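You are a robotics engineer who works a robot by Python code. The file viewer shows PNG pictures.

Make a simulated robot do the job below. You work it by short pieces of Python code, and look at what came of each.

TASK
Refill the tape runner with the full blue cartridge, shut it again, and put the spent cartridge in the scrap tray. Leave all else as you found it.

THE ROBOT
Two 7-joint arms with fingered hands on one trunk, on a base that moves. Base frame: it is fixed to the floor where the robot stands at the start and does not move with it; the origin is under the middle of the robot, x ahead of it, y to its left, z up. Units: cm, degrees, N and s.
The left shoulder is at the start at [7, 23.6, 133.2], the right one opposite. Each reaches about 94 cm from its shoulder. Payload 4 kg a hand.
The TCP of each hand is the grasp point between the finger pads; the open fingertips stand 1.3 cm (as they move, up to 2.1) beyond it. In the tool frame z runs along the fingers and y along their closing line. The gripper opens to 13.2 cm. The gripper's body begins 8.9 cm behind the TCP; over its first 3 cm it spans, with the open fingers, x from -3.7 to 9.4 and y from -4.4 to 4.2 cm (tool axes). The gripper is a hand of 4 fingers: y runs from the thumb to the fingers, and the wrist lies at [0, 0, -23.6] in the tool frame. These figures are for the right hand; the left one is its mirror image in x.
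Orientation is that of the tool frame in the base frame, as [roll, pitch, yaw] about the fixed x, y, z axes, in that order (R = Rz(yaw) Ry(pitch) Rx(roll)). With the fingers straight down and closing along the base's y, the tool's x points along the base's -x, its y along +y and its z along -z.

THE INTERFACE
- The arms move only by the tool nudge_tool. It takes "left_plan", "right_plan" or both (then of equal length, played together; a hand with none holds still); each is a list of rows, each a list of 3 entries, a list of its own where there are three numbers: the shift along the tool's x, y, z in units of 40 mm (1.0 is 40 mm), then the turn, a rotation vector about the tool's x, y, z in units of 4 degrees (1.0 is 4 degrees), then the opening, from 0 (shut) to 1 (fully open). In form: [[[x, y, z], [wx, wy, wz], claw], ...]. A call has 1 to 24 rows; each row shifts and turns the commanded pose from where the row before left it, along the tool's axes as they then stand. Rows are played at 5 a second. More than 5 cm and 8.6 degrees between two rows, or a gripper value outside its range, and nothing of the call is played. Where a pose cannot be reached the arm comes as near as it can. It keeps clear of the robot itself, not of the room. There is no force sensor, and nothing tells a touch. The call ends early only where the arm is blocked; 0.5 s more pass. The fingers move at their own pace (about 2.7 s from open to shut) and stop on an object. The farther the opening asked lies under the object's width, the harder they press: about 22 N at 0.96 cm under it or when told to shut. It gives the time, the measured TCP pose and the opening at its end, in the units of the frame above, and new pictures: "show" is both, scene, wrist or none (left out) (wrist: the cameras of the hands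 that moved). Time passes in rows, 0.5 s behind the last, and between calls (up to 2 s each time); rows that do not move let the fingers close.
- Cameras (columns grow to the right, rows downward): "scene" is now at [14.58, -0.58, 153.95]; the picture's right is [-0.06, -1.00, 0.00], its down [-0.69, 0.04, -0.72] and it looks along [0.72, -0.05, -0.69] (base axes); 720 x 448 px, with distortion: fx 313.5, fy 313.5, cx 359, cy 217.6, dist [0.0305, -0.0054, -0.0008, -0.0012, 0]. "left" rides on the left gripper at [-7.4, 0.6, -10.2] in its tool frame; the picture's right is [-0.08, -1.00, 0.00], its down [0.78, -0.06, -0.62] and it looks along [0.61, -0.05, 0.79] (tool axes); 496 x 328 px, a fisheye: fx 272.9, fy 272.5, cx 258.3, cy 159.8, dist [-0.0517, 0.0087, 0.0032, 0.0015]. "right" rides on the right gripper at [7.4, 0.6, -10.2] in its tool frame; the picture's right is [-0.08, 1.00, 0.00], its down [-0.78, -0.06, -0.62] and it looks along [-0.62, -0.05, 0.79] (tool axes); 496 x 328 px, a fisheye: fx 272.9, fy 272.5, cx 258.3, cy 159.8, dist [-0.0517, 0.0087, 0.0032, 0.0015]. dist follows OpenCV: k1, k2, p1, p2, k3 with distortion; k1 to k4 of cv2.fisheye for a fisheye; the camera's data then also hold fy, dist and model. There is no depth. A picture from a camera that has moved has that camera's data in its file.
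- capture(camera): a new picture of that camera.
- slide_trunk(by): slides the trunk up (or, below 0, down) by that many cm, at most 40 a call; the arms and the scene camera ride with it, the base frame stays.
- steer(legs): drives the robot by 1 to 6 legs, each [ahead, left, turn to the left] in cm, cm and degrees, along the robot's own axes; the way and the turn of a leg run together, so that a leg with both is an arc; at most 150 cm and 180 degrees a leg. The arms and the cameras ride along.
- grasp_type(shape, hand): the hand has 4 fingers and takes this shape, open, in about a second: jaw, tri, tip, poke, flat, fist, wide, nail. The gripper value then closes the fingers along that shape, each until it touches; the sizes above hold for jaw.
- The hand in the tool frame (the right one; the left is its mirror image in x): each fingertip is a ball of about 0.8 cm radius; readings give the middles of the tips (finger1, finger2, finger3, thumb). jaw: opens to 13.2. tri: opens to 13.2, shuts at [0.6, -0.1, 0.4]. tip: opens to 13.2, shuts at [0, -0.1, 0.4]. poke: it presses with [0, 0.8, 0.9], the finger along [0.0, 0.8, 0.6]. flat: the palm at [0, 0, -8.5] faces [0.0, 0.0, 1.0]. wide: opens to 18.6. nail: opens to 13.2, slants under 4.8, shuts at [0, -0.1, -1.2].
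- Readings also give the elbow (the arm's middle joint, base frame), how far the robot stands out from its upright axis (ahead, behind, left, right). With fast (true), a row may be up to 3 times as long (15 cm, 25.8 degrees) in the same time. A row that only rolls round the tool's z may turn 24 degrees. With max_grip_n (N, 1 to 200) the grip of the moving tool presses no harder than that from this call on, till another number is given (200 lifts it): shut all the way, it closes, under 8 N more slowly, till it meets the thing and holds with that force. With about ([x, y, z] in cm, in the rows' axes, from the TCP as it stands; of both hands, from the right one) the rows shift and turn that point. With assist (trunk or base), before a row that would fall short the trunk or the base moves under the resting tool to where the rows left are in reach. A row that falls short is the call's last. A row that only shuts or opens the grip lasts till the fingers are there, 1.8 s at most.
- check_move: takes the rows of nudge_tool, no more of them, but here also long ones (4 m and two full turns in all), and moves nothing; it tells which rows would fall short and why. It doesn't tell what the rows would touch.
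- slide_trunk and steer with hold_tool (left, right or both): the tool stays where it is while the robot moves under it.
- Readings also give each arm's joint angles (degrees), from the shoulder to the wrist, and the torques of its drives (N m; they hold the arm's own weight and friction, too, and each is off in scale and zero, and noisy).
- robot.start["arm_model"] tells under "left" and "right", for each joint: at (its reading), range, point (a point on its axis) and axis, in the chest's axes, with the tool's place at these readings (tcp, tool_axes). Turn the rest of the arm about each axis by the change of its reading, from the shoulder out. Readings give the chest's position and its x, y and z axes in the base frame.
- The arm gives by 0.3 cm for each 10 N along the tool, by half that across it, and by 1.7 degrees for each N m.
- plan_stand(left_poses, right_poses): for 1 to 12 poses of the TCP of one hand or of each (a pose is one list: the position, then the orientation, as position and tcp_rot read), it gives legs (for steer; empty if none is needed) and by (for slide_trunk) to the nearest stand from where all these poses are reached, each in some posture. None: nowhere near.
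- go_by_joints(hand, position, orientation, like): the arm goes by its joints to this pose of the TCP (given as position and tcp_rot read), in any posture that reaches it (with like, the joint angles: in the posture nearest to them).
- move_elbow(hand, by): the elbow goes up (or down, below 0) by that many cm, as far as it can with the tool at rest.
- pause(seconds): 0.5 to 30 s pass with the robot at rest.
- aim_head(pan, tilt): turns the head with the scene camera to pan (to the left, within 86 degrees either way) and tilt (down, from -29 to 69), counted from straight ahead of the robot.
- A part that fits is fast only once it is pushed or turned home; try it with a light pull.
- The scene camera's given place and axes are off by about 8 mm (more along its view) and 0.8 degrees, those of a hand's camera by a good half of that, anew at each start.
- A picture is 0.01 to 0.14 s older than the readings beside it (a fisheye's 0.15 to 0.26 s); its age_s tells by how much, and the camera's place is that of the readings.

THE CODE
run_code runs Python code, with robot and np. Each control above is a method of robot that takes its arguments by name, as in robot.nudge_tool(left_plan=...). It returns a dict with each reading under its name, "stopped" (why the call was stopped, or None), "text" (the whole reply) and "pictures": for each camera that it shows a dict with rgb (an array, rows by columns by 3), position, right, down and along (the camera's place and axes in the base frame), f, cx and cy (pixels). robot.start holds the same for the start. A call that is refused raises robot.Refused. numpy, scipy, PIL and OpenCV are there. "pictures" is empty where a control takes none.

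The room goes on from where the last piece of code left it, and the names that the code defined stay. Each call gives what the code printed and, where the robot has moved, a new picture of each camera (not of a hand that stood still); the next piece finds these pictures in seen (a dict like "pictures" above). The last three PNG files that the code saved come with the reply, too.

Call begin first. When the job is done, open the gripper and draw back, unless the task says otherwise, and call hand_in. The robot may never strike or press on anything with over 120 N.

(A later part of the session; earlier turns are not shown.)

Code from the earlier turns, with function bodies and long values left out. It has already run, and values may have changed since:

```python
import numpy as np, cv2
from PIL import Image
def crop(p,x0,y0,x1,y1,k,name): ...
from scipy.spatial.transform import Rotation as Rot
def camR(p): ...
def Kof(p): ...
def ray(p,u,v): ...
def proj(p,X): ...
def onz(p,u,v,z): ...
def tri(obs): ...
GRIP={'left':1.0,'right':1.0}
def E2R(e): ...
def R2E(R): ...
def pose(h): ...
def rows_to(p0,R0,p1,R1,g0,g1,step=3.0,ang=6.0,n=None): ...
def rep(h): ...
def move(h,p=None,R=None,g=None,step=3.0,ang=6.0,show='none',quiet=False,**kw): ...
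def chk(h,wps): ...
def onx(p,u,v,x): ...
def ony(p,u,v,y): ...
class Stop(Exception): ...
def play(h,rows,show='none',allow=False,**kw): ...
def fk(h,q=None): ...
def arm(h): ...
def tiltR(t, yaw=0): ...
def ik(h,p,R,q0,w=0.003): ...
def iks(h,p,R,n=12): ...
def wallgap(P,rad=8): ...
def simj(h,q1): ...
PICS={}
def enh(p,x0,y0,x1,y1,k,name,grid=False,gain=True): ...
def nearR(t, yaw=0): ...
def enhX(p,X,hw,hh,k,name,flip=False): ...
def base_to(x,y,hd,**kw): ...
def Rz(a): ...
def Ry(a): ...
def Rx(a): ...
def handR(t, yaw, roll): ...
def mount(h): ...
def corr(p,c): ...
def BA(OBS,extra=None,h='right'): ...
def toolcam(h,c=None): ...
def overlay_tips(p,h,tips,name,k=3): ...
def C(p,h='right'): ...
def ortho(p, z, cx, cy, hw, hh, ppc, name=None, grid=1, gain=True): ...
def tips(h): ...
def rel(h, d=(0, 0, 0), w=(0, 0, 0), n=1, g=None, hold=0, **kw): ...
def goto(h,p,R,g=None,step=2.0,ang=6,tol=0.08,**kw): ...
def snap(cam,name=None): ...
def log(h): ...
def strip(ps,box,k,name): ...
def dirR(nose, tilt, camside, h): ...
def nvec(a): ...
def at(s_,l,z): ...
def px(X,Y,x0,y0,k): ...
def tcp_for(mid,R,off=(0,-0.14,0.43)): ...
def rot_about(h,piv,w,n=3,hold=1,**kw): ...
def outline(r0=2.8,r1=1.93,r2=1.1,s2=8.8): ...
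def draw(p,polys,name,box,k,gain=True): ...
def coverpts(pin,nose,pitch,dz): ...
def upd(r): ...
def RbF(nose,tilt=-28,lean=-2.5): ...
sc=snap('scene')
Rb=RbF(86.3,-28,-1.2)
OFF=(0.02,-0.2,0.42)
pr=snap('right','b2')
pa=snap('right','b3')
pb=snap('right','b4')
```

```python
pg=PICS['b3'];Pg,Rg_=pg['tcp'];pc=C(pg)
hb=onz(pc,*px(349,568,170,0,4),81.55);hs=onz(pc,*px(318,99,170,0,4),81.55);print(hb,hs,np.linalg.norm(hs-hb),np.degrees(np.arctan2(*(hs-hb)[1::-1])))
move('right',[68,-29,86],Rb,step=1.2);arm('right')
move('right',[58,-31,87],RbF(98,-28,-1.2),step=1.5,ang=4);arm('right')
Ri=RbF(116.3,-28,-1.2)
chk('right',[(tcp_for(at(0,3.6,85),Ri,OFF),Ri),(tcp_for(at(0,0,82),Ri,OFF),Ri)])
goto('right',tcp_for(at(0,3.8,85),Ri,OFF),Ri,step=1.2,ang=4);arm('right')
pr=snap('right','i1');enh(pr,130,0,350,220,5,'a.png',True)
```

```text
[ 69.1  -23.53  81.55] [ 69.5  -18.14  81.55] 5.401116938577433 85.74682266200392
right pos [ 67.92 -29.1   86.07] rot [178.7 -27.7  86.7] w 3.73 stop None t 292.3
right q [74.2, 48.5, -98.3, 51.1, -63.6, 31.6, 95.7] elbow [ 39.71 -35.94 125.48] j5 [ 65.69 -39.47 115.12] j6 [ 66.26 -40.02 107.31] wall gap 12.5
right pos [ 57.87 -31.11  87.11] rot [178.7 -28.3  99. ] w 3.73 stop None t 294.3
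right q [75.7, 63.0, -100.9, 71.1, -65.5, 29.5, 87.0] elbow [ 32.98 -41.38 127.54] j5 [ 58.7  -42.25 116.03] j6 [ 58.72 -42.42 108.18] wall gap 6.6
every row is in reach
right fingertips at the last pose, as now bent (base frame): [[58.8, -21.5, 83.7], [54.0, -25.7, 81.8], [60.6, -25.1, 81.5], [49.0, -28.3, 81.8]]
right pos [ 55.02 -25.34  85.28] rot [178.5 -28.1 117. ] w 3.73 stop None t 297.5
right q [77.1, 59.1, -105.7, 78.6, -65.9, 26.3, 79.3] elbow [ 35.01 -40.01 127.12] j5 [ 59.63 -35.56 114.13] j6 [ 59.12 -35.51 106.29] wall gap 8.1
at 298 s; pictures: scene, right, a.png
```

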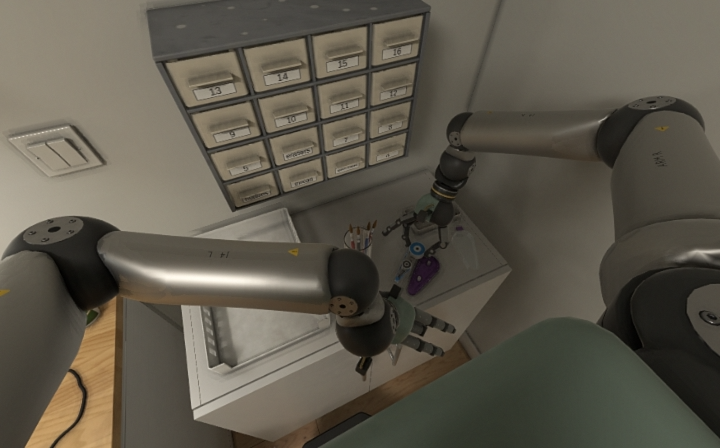

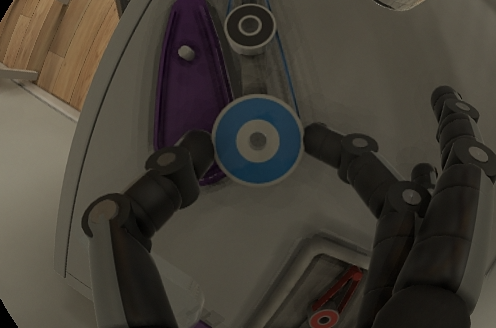

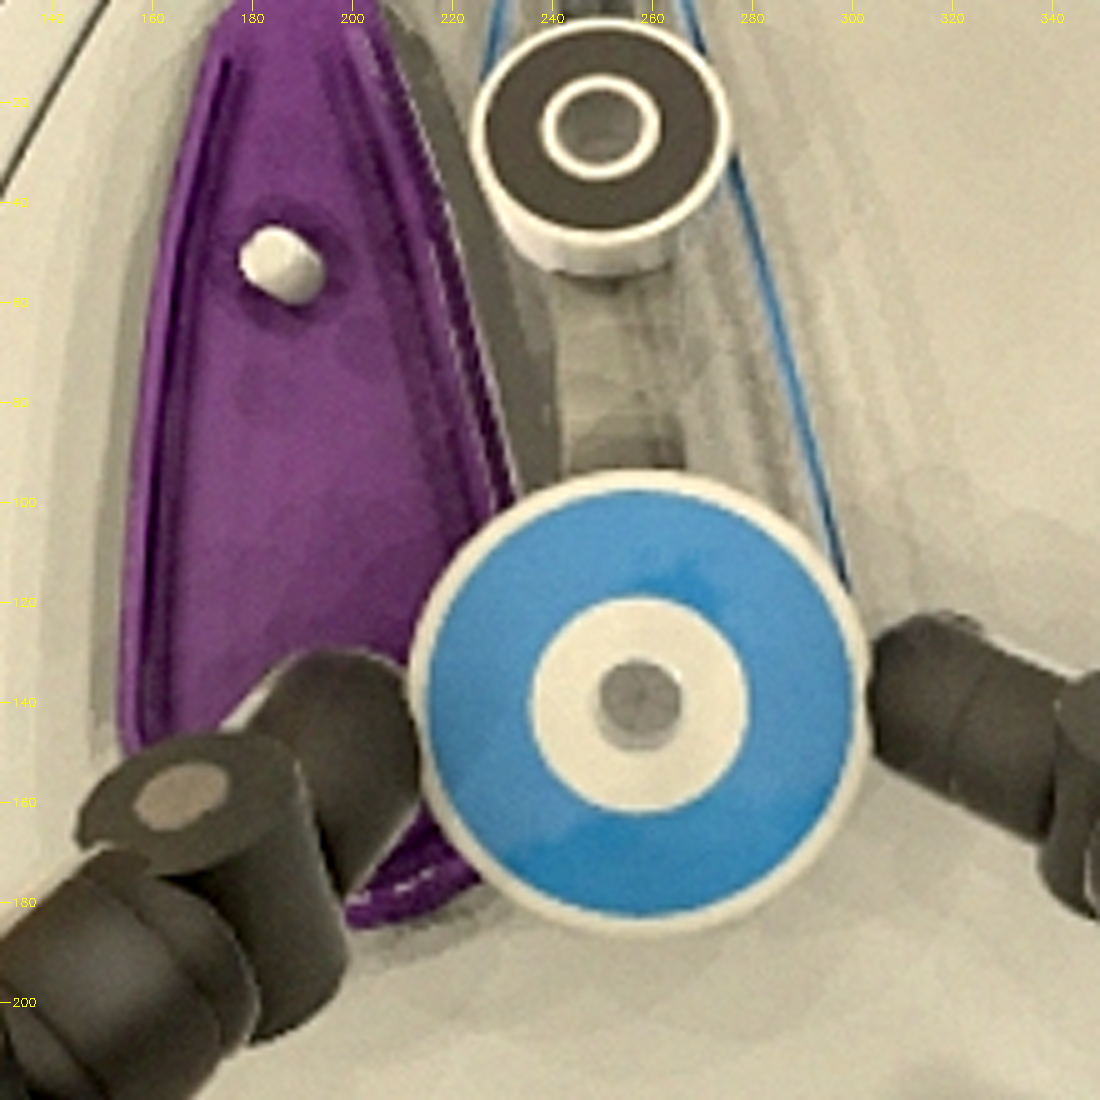

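```python
goto('right',tcp_for(at(-2.3,3.2,85),Ri,OFF),Ri,step=1.2,ang=4)
pr=snap('right','i2');enh(pr,150,0,290,140,8,'a.png',True)
ortho(C(pr),82.25,50.5,-24.5,6,5,80,'b.png')
```

```text
right pos [ 55.45 -27.8   85.28] rot [178.9 -27.8 116.7] w 3.73 stop None t 299.1
at 299 s; pictures: scene, right, a.png, b.png
```

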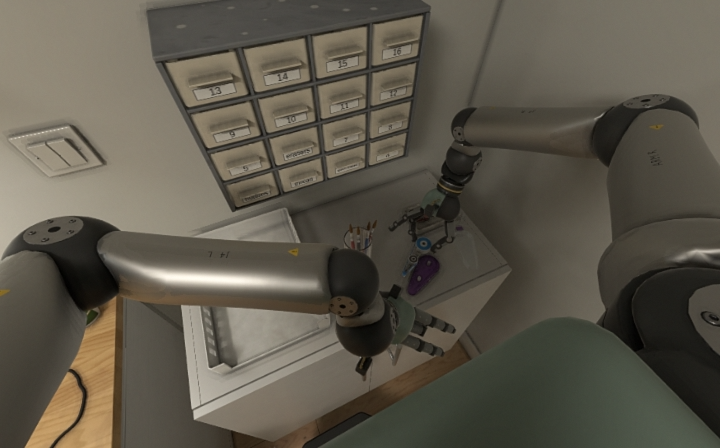

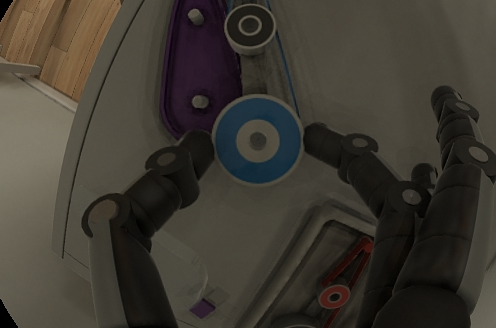

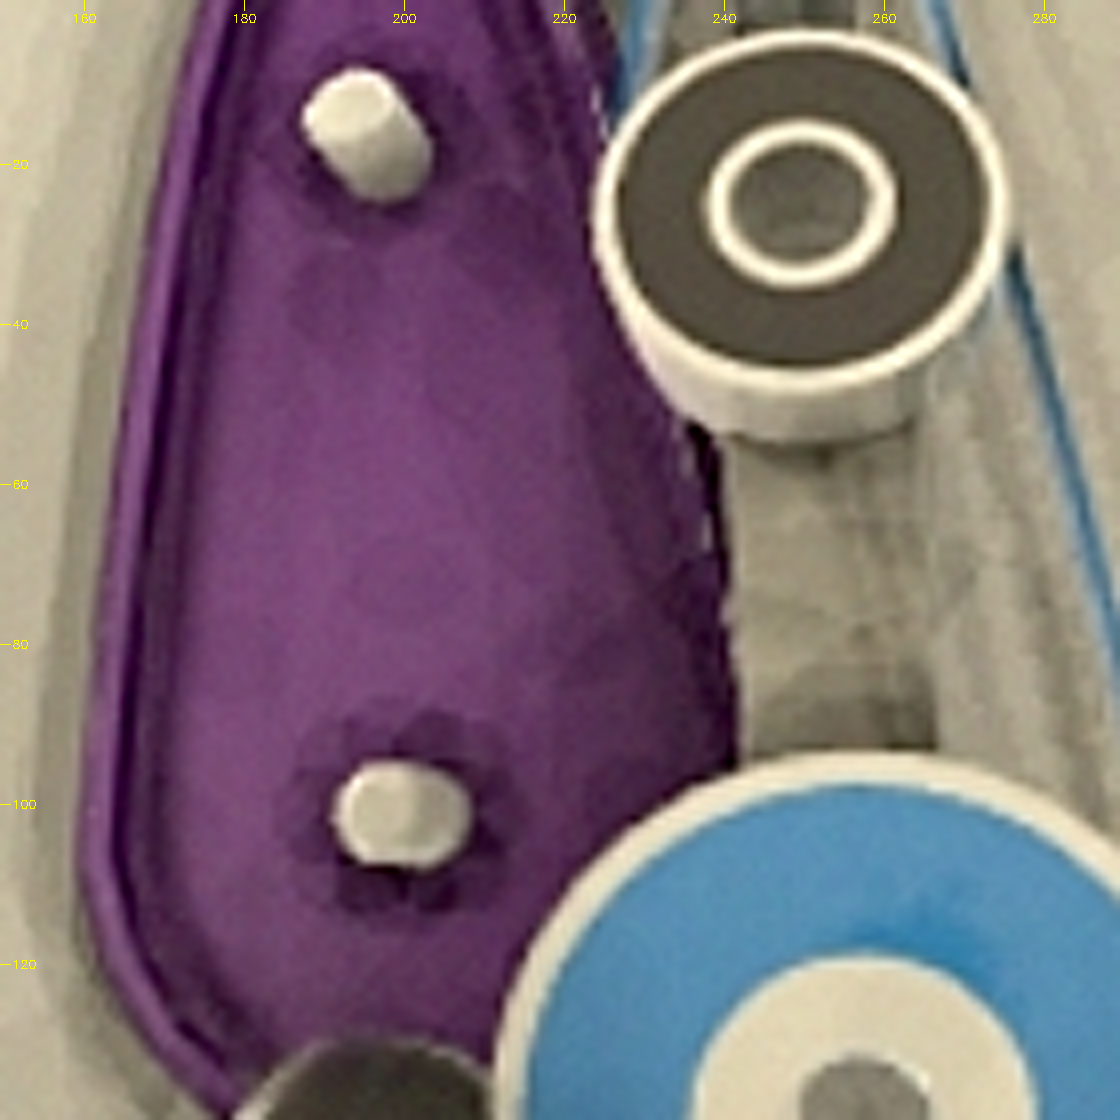

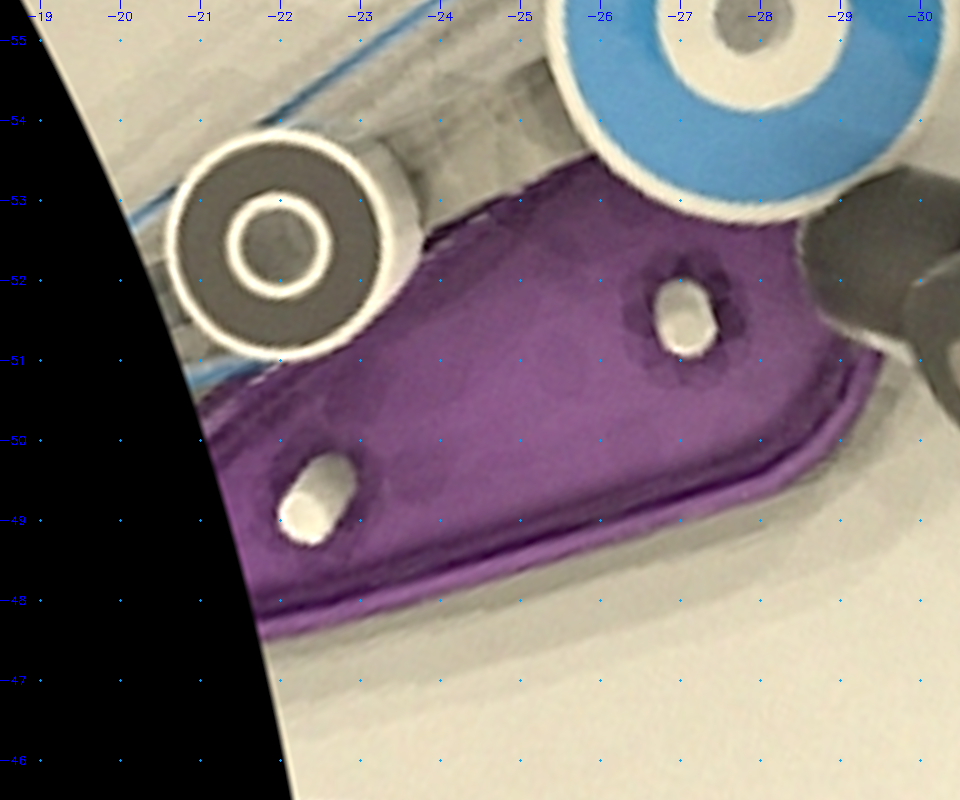

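```python
pc=C(pr)
PB=onz(pc,*px(384,815,150,0,8),82.05);PS=onz(pc,*px(351,112,150,0,8),82.05);print(PB,PS,np.linalg.norm(PS-PB),np.degrees(np.arctan2(*(PS-PB)[1::-1])))
# cartridge in the tool frame
tc=toolcam('right')
def intool(p,X): P,R=p['tcp'];return R.T@(X-P)
camT=intool(pg,C(pg)['position']);dB=np.linalg.norm(intool(pg,hb)-camT);dS=np.linalg.norm(intool(pg,hs)-camT)
def ptT(p,u,v,d):
    o,r_=ray(C(p),u,v);return intool(p,o+r_*d)
cB=ptT(pr,*px(639,704,130,0,5),dB);cS=ptT(pr,*px(601,127,130,0,5),dS+0.05);print(cB,cS,intool(pg,hb),intool(pg,hs))
upT=Rg_.T@np.array([0,0,1.])
def cart_now(h='right'):
    P,R=pose(h);b=P+R@cB;s_=P+R@cS;return b,s_,np.degrees(np.arctan2(*(s_-b)[1::-1])),R@upT
print(cart_now())
def cart_target(b,nose):
    f=(cS-cB)/np.linalg.norm(cS-cB);u=upT-f*(f@upT);u/=np.linalg.norm(u);A=np.array([f,np.cross(u,f),u]).T
    n=nvec(nose);B=np.array([n,np.cross([0,0,1.],n),[0,0,1.]]).T;R=B@A.T
    return np.array(b)-R@cB,R
NOSE=np.degrees(np.arctan2(*(PS-PB)[1::-1]))
P1,R1=cart_target([PB[0],PB[1],85.0],NOSE);print(R2E(R1))
goto('right',P1,R1,step=1.0)
P1,R1=cart_target([PB[0],PB[1],84.05],NOSE);goto('right',P1,R1,step=0.5,tol=0.04);print(cart_now())
pr=snap('right','i3');pl=snap('left','l12')
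a=draw(C(pr),[],None,(225,0,285,60),12);b=draw(C(pr),[],None,(227,110,287,170),12);Image.fromarray(np.hstack([a,b])).save('a.png')
enhX(pl,at(3,0,82),60,55,8,'b.png')
```

```text
[ 51.35 -27.11  82.05] [ 48.97 -22.28  82.05] 5.385656636431839 116.24866928595141
[ 0.16 -0.09  0.33] [ 4.85 -0.06  2.87] [ 0.22 -0.15  0.12] [ 5.   -0.13  2.63]
(array([ 55.24, -27.58,  85.06]), array([ 52.92, -22.78,  85.  ]), np.float64(115.8452278270002), array([0.01, 0.  , 1.  ]))
[178.18 -28.45 117.45]
right pos [ 51.53 -27.32  85.27] rot [178.1 -28.4 117.6] w 3.73 stop None t 300.8
right pos [ 51.53 -27.34  84.24] rot [178.1 -28.4 117.7] w 3.73 stop None t 302.1
(array([ 51.32, -27.11,  84.02]), array([ 48.94, -22.34,  84.02]), np.float64(116.4640481526964), array([ 0.  , -0.01,  1.  ]))
b.png origin 195 69 k 8
at 302 s; pictures: scene, right, a.png, b.png
```

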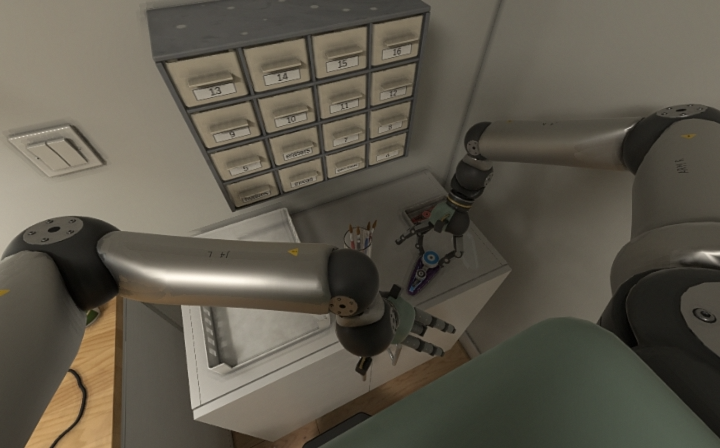

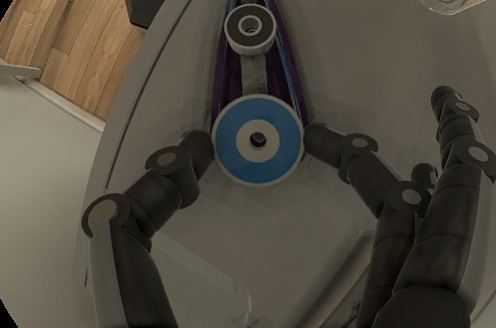

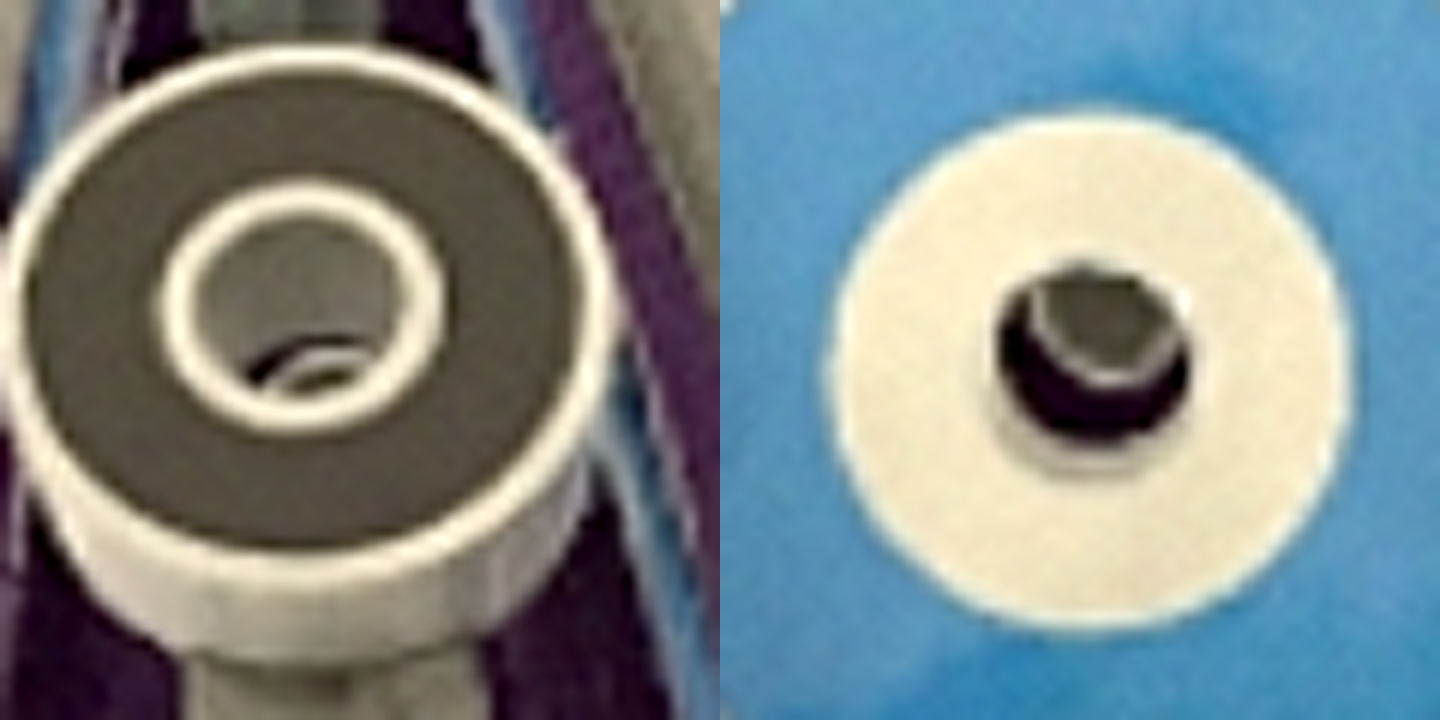

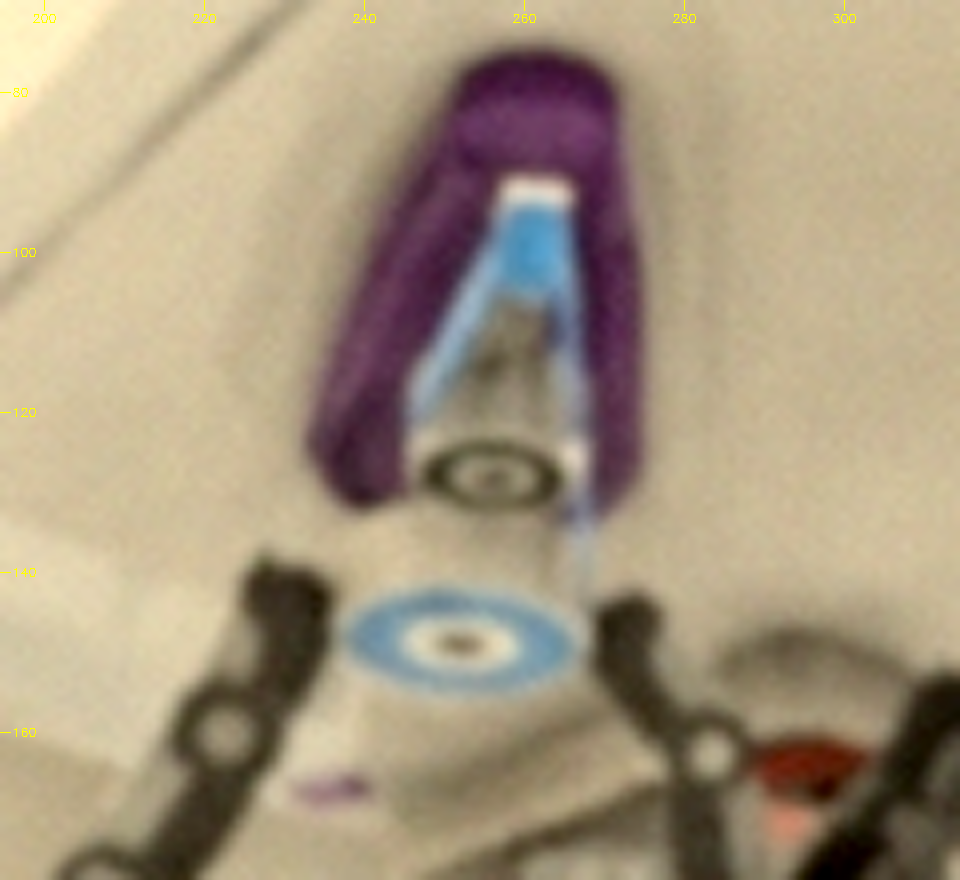

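```python
def holes(p): return np.hstack([draw(C(p),[],None,(232,8,268,44),12),draw(C(p),[],None,(239,122,275,158),12)])
rel('right',0.16*nvec(NOSE)+0.035*nvec(NOSE-90)+[0,0,-0.2],hold=2);log('right');print(cart_now())
pr=snap('right','i4');Image.fromarray(np.vstack([holes(PICS['i3']),holes(pr)])).save('a.png')
```

```text
z [ 51.59 -27.16  84.13] [178.1 -28.4 117.7] w 3.73 tips [ 0.04  2.62  0.55 -0.01 -2.9   0.36] tq [15.73  4.17  6.36 -0.11 -0.08  0.43 -0.18]
(array([ 51.38, -26.93,  83.91]), array([ 49.  , -22.16,  83.91]), np.float64(116.4640481526964), array([ 0.  , -0.01,  1.  ]))
at 303 s; pictures: scene, a.png
```

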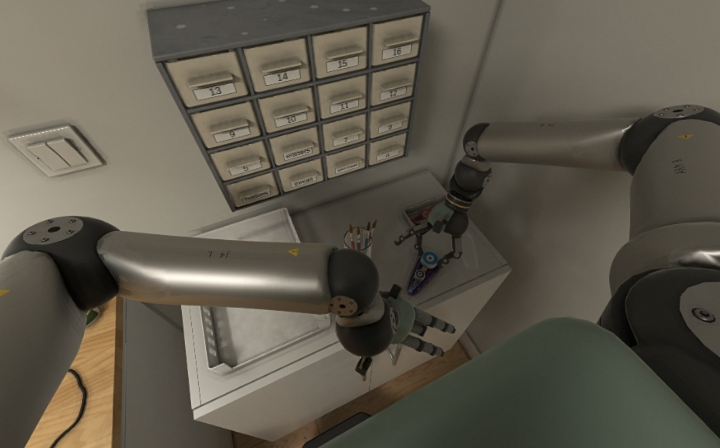

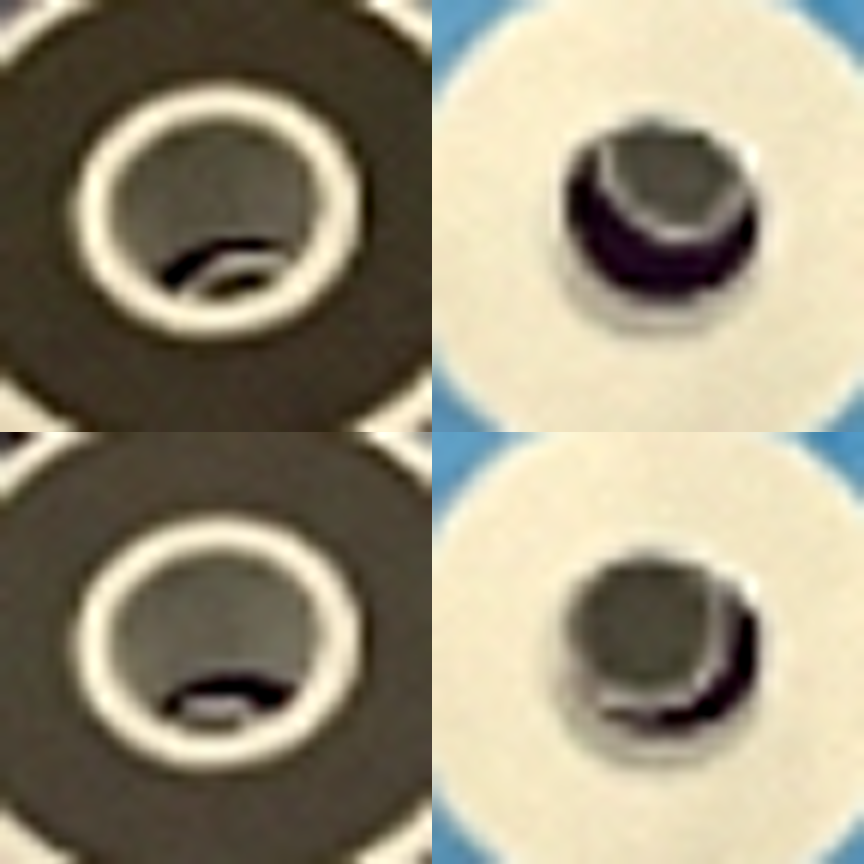

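```python
rel('right',0.03*nvec(NOSE)-0.05*nvec(NOSE-90)+[0,0,-0.25],hold=2);log('right');print(cart_now());pa=snap('right','i5')
rel('right',[0,0,-0.3],hold=2);log('right');print(cart_now());pb=snap('right','i6')
Image.fromarray(np.vstack([holes(pa),holes(pb)])).save('a.png')
```

```text
z [ 51.42 -27.22  83.84] [178.1 -28.4 117.7] w 3.73 tips [ 0.04  2.62  0.55 -0.01 -2.9   0.36] tq [15.47  3.84  6.37  0.06 -0.1   0.4  -0.17]
(array([ 51.21, -26.99,  83.62]), array([ 48.83, -22.22,  83.62]), np.float64(116.4640481526964), array([ 0.  , -0.01,  1.  ]))
z [ 51.46 -27.16  83.37] [178.1 -28.4 117.5] w 3.73 tips [ 0.04  2.62  0.55 -0.01 -2.9   0.36] tq [15.37  3.51  6.25 -0.26  0.01  0.51 -0.23]
(array([ 51.25, -26.93,  83.15]), array([ 48.89, -22.15,  83.15]), np.float64(116.26404815269642), array([ 0.  , -0.01,  1.  ]))
at 304 s; pictures: scene, right, a.png
```

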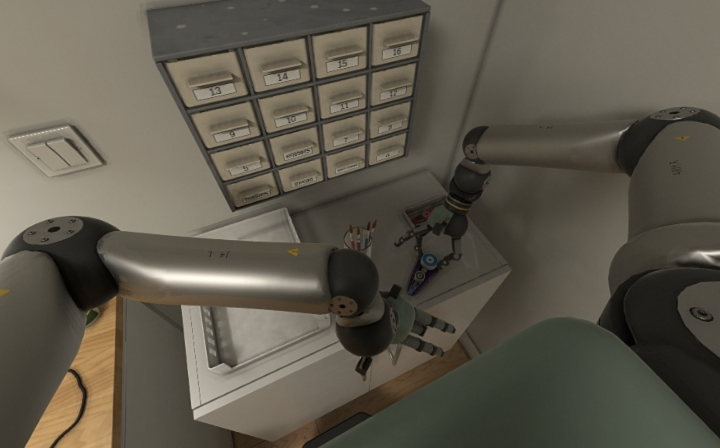

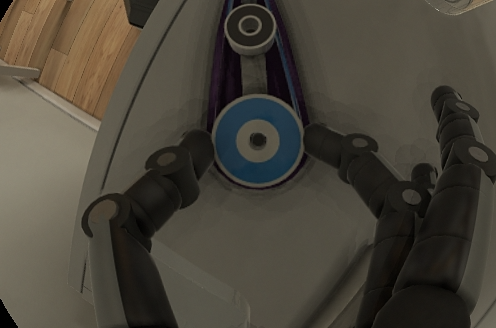

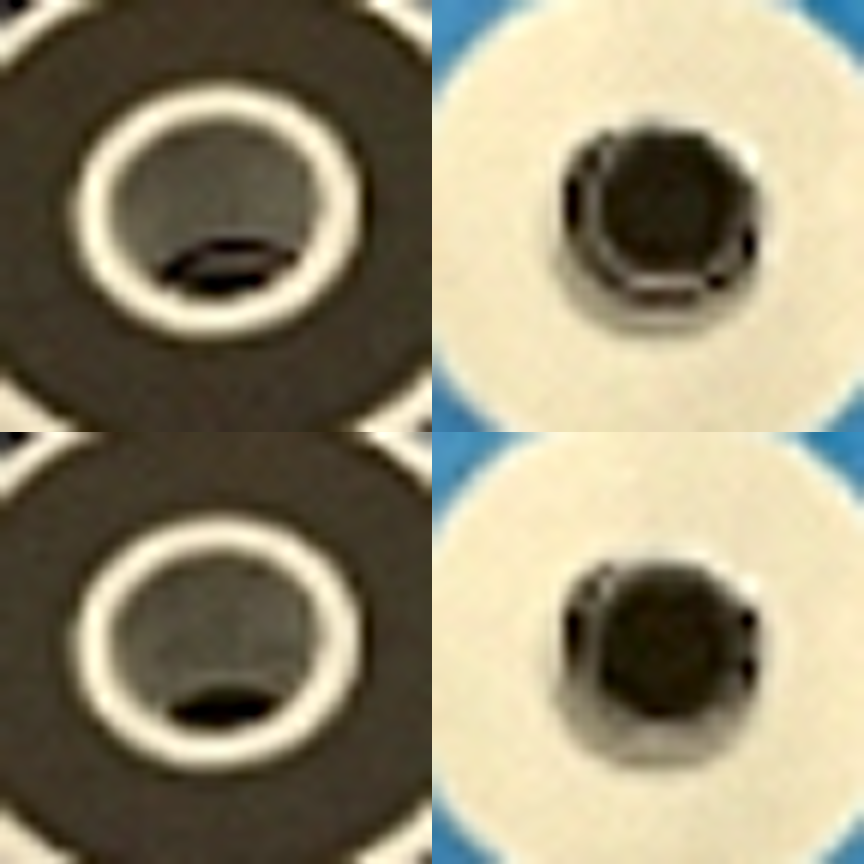

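```python
ps=[]
for dz in (0.35,0.3,0.15,0.15):
    rel('right',[0,0,-dz],hold=1);log('right');print(cart_now()[0]);ps.append(snap('right'))
Image.fromarray(np.vstack([np.hstack([holes(p) for p in ps[:2]]),np.hstack([holes(p) for p in ps[2:]])])).save('a.png')
print(tips('right'))
```

```text
z [ 51.59 -27.18  83.12] [178.1 -28.5 117.5] w 3.73 tips [ 0.04  2.62  0.55 -0.01 -2.9   0.36] tq [15.29  4.13  6.15 -0.27  0.    0.41 -0.27]
[ 51.38 -26.95  82.9 ]
z [ 51.45 -27.11  82.98] [178.1 -28.4 117.6] w 3.73 tips [ 0.04  2.62  0.55 -0.01 -2.9   0.36] tq [15.65  3.66  6.29 -0.34 -0.06  0.37 -0.16]
[ 51.24 -26.88  82.76]
z [ 51.43 -27.13  82.89] [178.1 -28.3 117.5] w 3.73 tips [ 0.04  2.62  0.55 -0.01 -2.9   0.36] tq [15.58  3.76  6.36 -0.24 -0.05  0.45 -0.17]
[ 51.22 -26.9   82.67]
z [ 51.35 -27.1   82.58] [178.  -28.3 117.5] w 3.73 tips [ 0.04  2.62  0.55 -0.01 -2.9   0.36] tq [15.59  3.97  6.36 -0.05  0.01  0.35 -0.14]
[ 51.14 -26.87  82.36]
[[ 58.26 -21.51  84.09]
 [ 53.57 -25.66  82.2 ]
 [ 60.19 -25.08  81.98]
 [ 48.69 -28.25  82.17]]
at 307 s; pictures: scene, right, a.png
```

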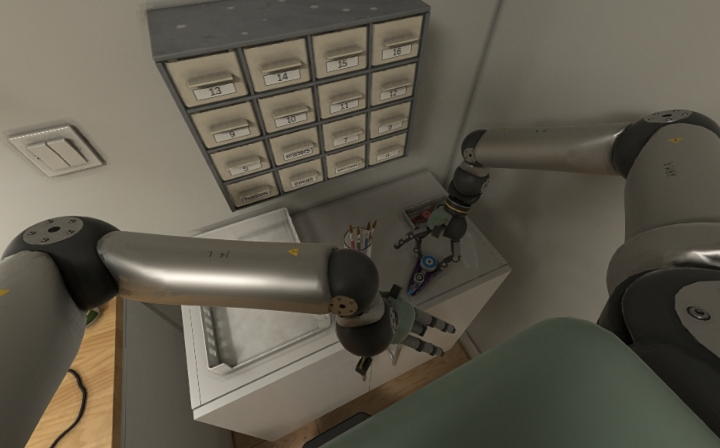

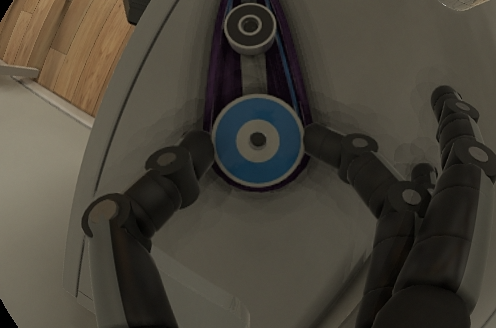

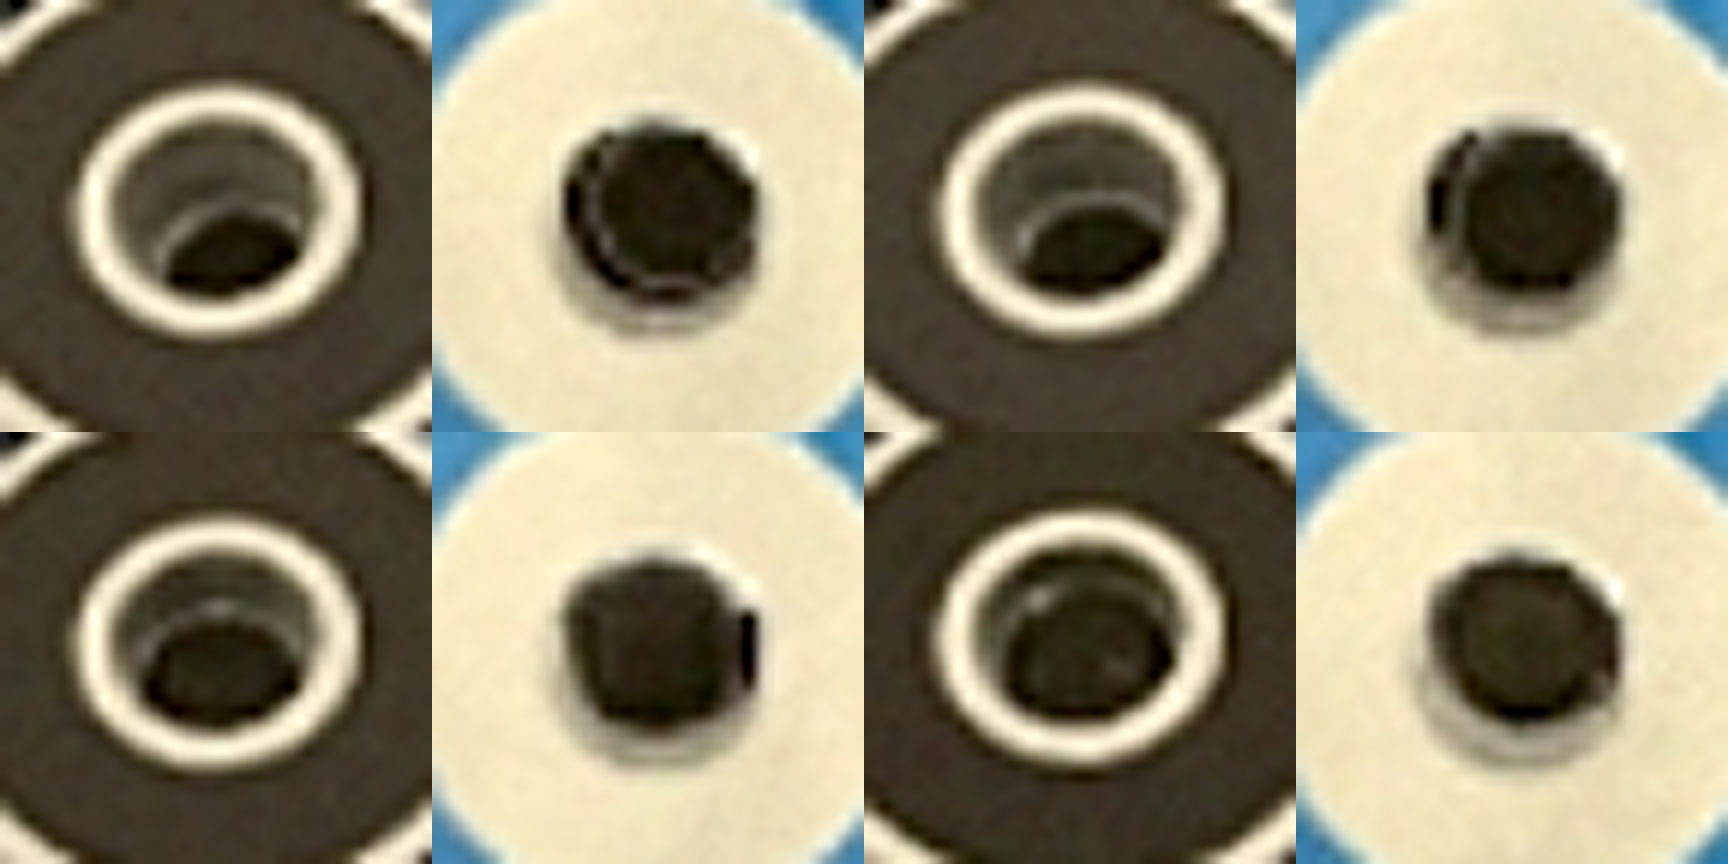

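```python
for dz in (0.15,0.15):
    rel('right',[0,0,-dz],hold=1);log('right')
play('right',[[[0,0,0],[0,0,0],0.42]]*4);upd(robot.pause(seconds=0.5));log('right')
rel('right',[0,0,3],n=3,hold=1)
Rp=dirR(116.3,0,1,'right')
goto('right',[51.47,-26.95,84.32],Rp,step=1.5,ang=4)
pr=snap('right','i7');pl=snap('left','l13')
strip([PICS['o2'],pr],(170,0,350,220),4,'a.png');strip([PICS['l10'],pl],(215,65,295,155),8,'b.png')
```

```text
z [ 51.44 -27.2   82.46] [178.1 -28.5 117.5] w 3.73 tips [ 0.04  2.62  0.55 -0.02 -2.93  0.41] tq [14.7   4.58  6.03 -0.12 -0.06  0.21 -0.15]
z [ 51.59 -27.19  82.37] [178.2 -28.5 117.6] w 3.84 tips [-0.01  2.5   0.47 -0.02 -2.86  0.29] tq [14.69  3.47  5.06 -0.48  0.08 -0.09 -0.23]
z [ 51.43 -27.16  82.29] [178.2 -28.4 117.6] w 5.67 tips [-0.06  3.49  0.46 -0.05 -3.84  0.26] tq [15.75  3.92  6.08 -0.26 -0.12  0.42 -0.24]
right pos [ 51.36 -27.03  84.26] rot [179.8   0.1 116.1] w 5.67 stop None t 315.7
at 316 s; pictures: scene, right, a.png, b.png
```

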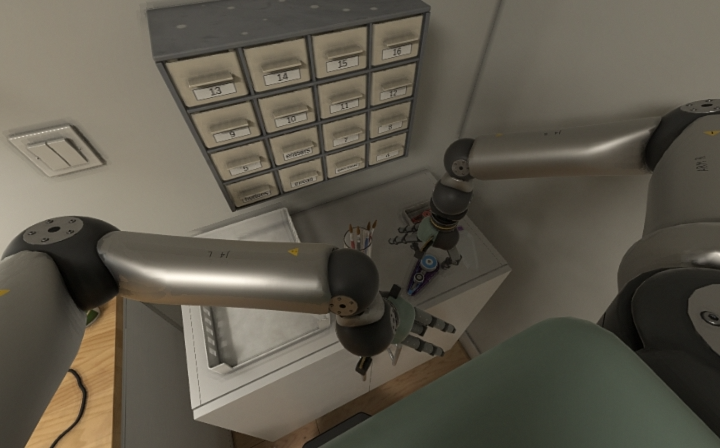

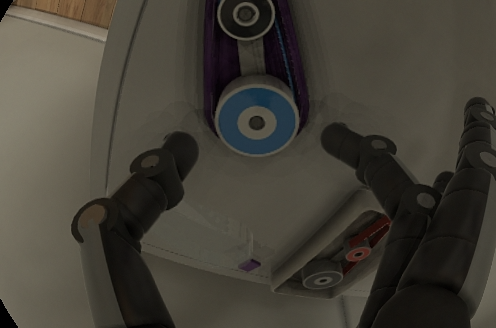

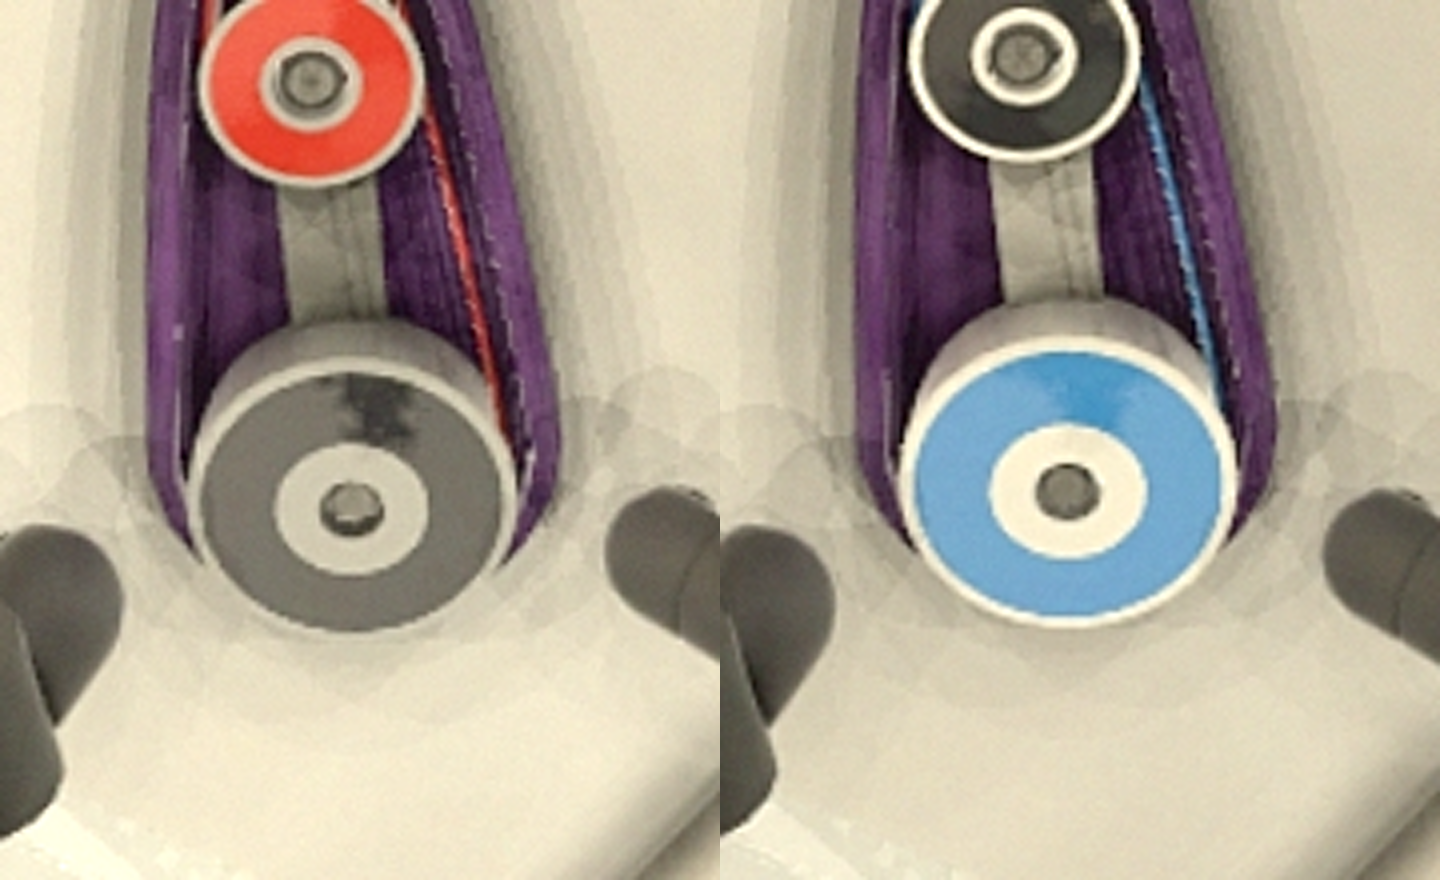

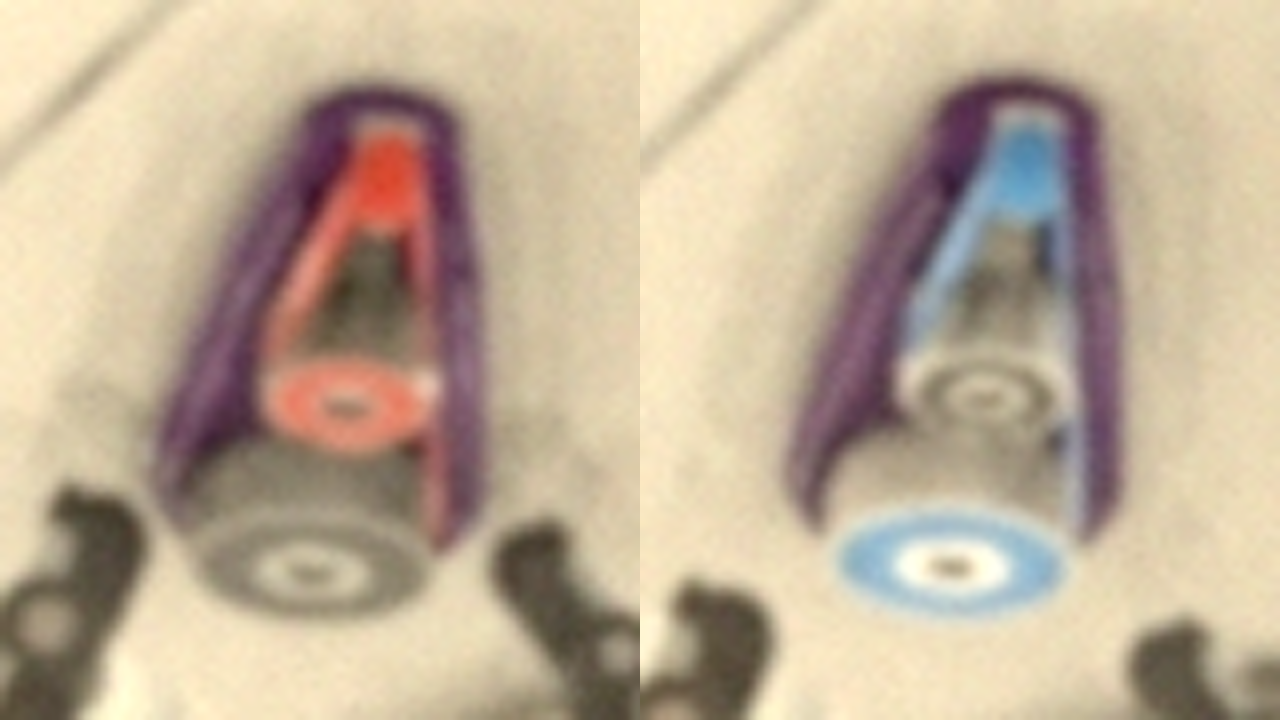

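```python
pc=C(pr)
hb=onz(pc,*px(1068-720,491,170,0,4),82.4);hs=onz(pc,*px(1024-720,56,170,0,4),82.4);print(hb,hs,np.degrees(np.arctan2(*(hs-hb)[1::-1])),np.linalg.norm(hs-hb))
rel('right',[0,-2,4],n=3)
upd(robot.grasp_type(shape='jaw',hand='right'));GRIP['right']=1.0
play('right',[[[0,0,0],[0,0,0],0.56]]*2)
Rc=dirR(160.5,0,1,'right')
move('right',[51,-36,88],dirR(145,0,1,'right'),step=1.5,ang=5);arm('right')
goto('right',[50.6,-39.2,85],Rc,step=1.5,ang=5);arm('right')
pr=snap('right','c3');ortho(C(pr),81.7,51,-39.5,7,8,60,'a.png')
enh(pr,170,0,350,250,4,'b.png',True)
```

```text
[ 51.08 -26.88  82.4 ] [ 48.71 -22.06  82.4 ] 116.2434834213522 5.376355768610641
right pos [ 50.94 -35.77  88.14] rot [-179.9   -0.3  144.8] w 7.53 stop None t 321.7
right q [82.1, 75.9, -105.3, 101.5, -68.0, -6.3, 56.3] elbow [ 26.06 -44.2  130.64] j5 [ 50.97 -36.61 119.83] j6 [ 50.63 -35.8  112.02] wall gap 3.3
right pos [ 50.66 -39.23  85.04] rot [-179.8    0.   160.8] w 7.53 stop None t 323.4
right q [79.2, 76.0, -107.4, 95.0, -62.5, -5.4, 34.1] elbow [ 25.81 -44.23 129.98] j5 [ 50.35 -39.81 116.83] j6 [ 50.17 -39.15 109.  ] wall gap 3.2
at 323 s; pictures: scene, right, a.png, b.png
```

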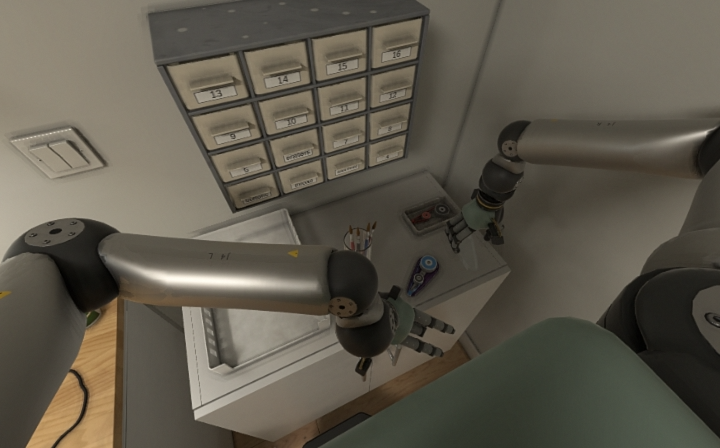

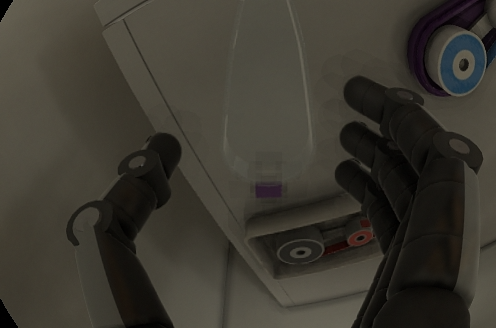

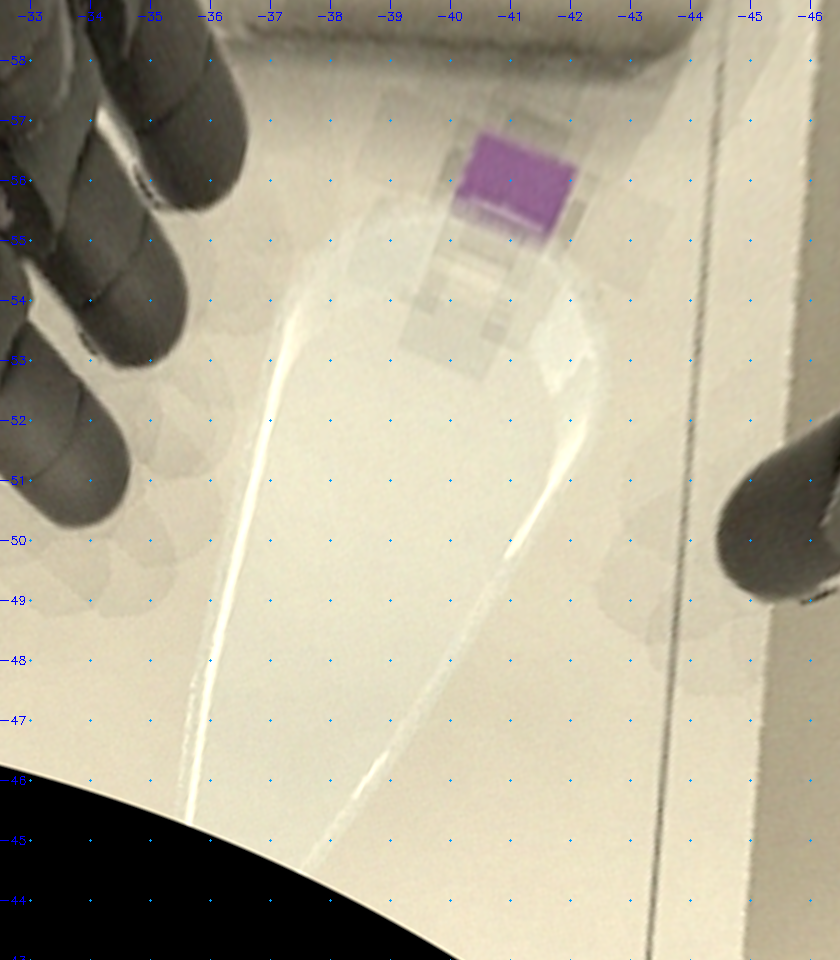

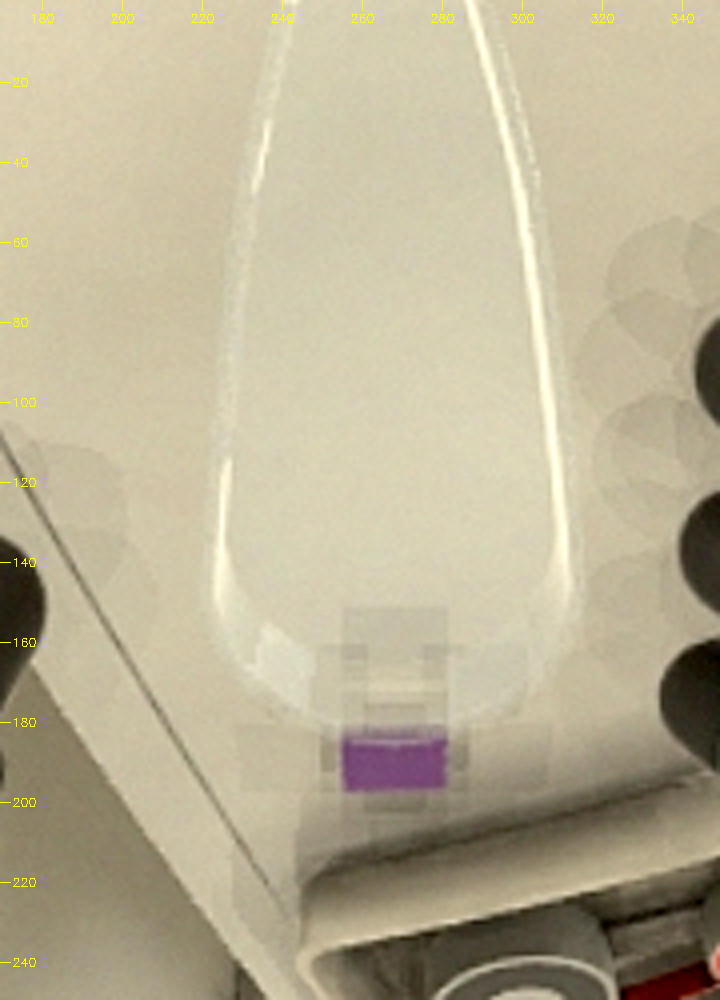

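```python
Hc=np.array([52.75,-39.85,0]);Nc=158.8;Rc=dirR(Nc,0,1,'right')
mid=Hc+2.4*nvec(Nc)
goto('right',tcp_for(mid+[0,0,82.6],Rc,(0,-0.2,0.42)),Rc,g=0.52,step=1.0)
goto('right',tcp_for(mid+[0,0,81.22],Rc,(0,-0.2,0.42)),Rc,step=0.5);log('right');print(tips('right'))
pa=snap('right','c4')
play('right',[[[0,0,0],[0,0,0],0.28]]*3,max_grip_n=8);upd(robot.pause(seconds=1.5));log('right');print(tips('right'))
pb=snap('right','c5');strip([pa,pb,PICS['g2']],(180,0,340,250),3,'a.png')
```

```text
right pos [ 50.55 -38.78  82.87] rot [-179.9   -0.1  159.1] w 6.88 stop None t 325.9
right pos [ 50.76 -38.56  81.51] rot [179.9  -0.3 158.7] w 6.88 stop None t 328.8
z [ 50.76 -38.56  81.51] [179.9  -0.3 158.7] w 6.88 tips [-0.04  4.16  0.55  0.04 -4.39  0.47] tq [12.53  3.59  6.07 -0.22 -0.06 -0.03 -0.2 ]
[[ 50.16 -33.79  81.08]
 [ 52.31 -34.7   80.97]
 [ 54.42 -35.49  81.  ]
 [ 49.13 -42.63  81.03]]
z [ 50.81 -38.56  81.46] [179.9  -0.3 158.5] w 4.63 tips [ 0.04  2.98  0.46 -0.04 -3.3   0.42] tq [13.06  4.12  6.41 -0.04  0.07 -0.09 -0.18]
[[ 49.63 -35.02  81.  ]
 [ 51.86 -35.77  81.01]
 [ 54.19 -36.36  80.91]
 [ 49.64 -41.64  81.03]]
at 332 s; pictures: scene, right, a.png
```

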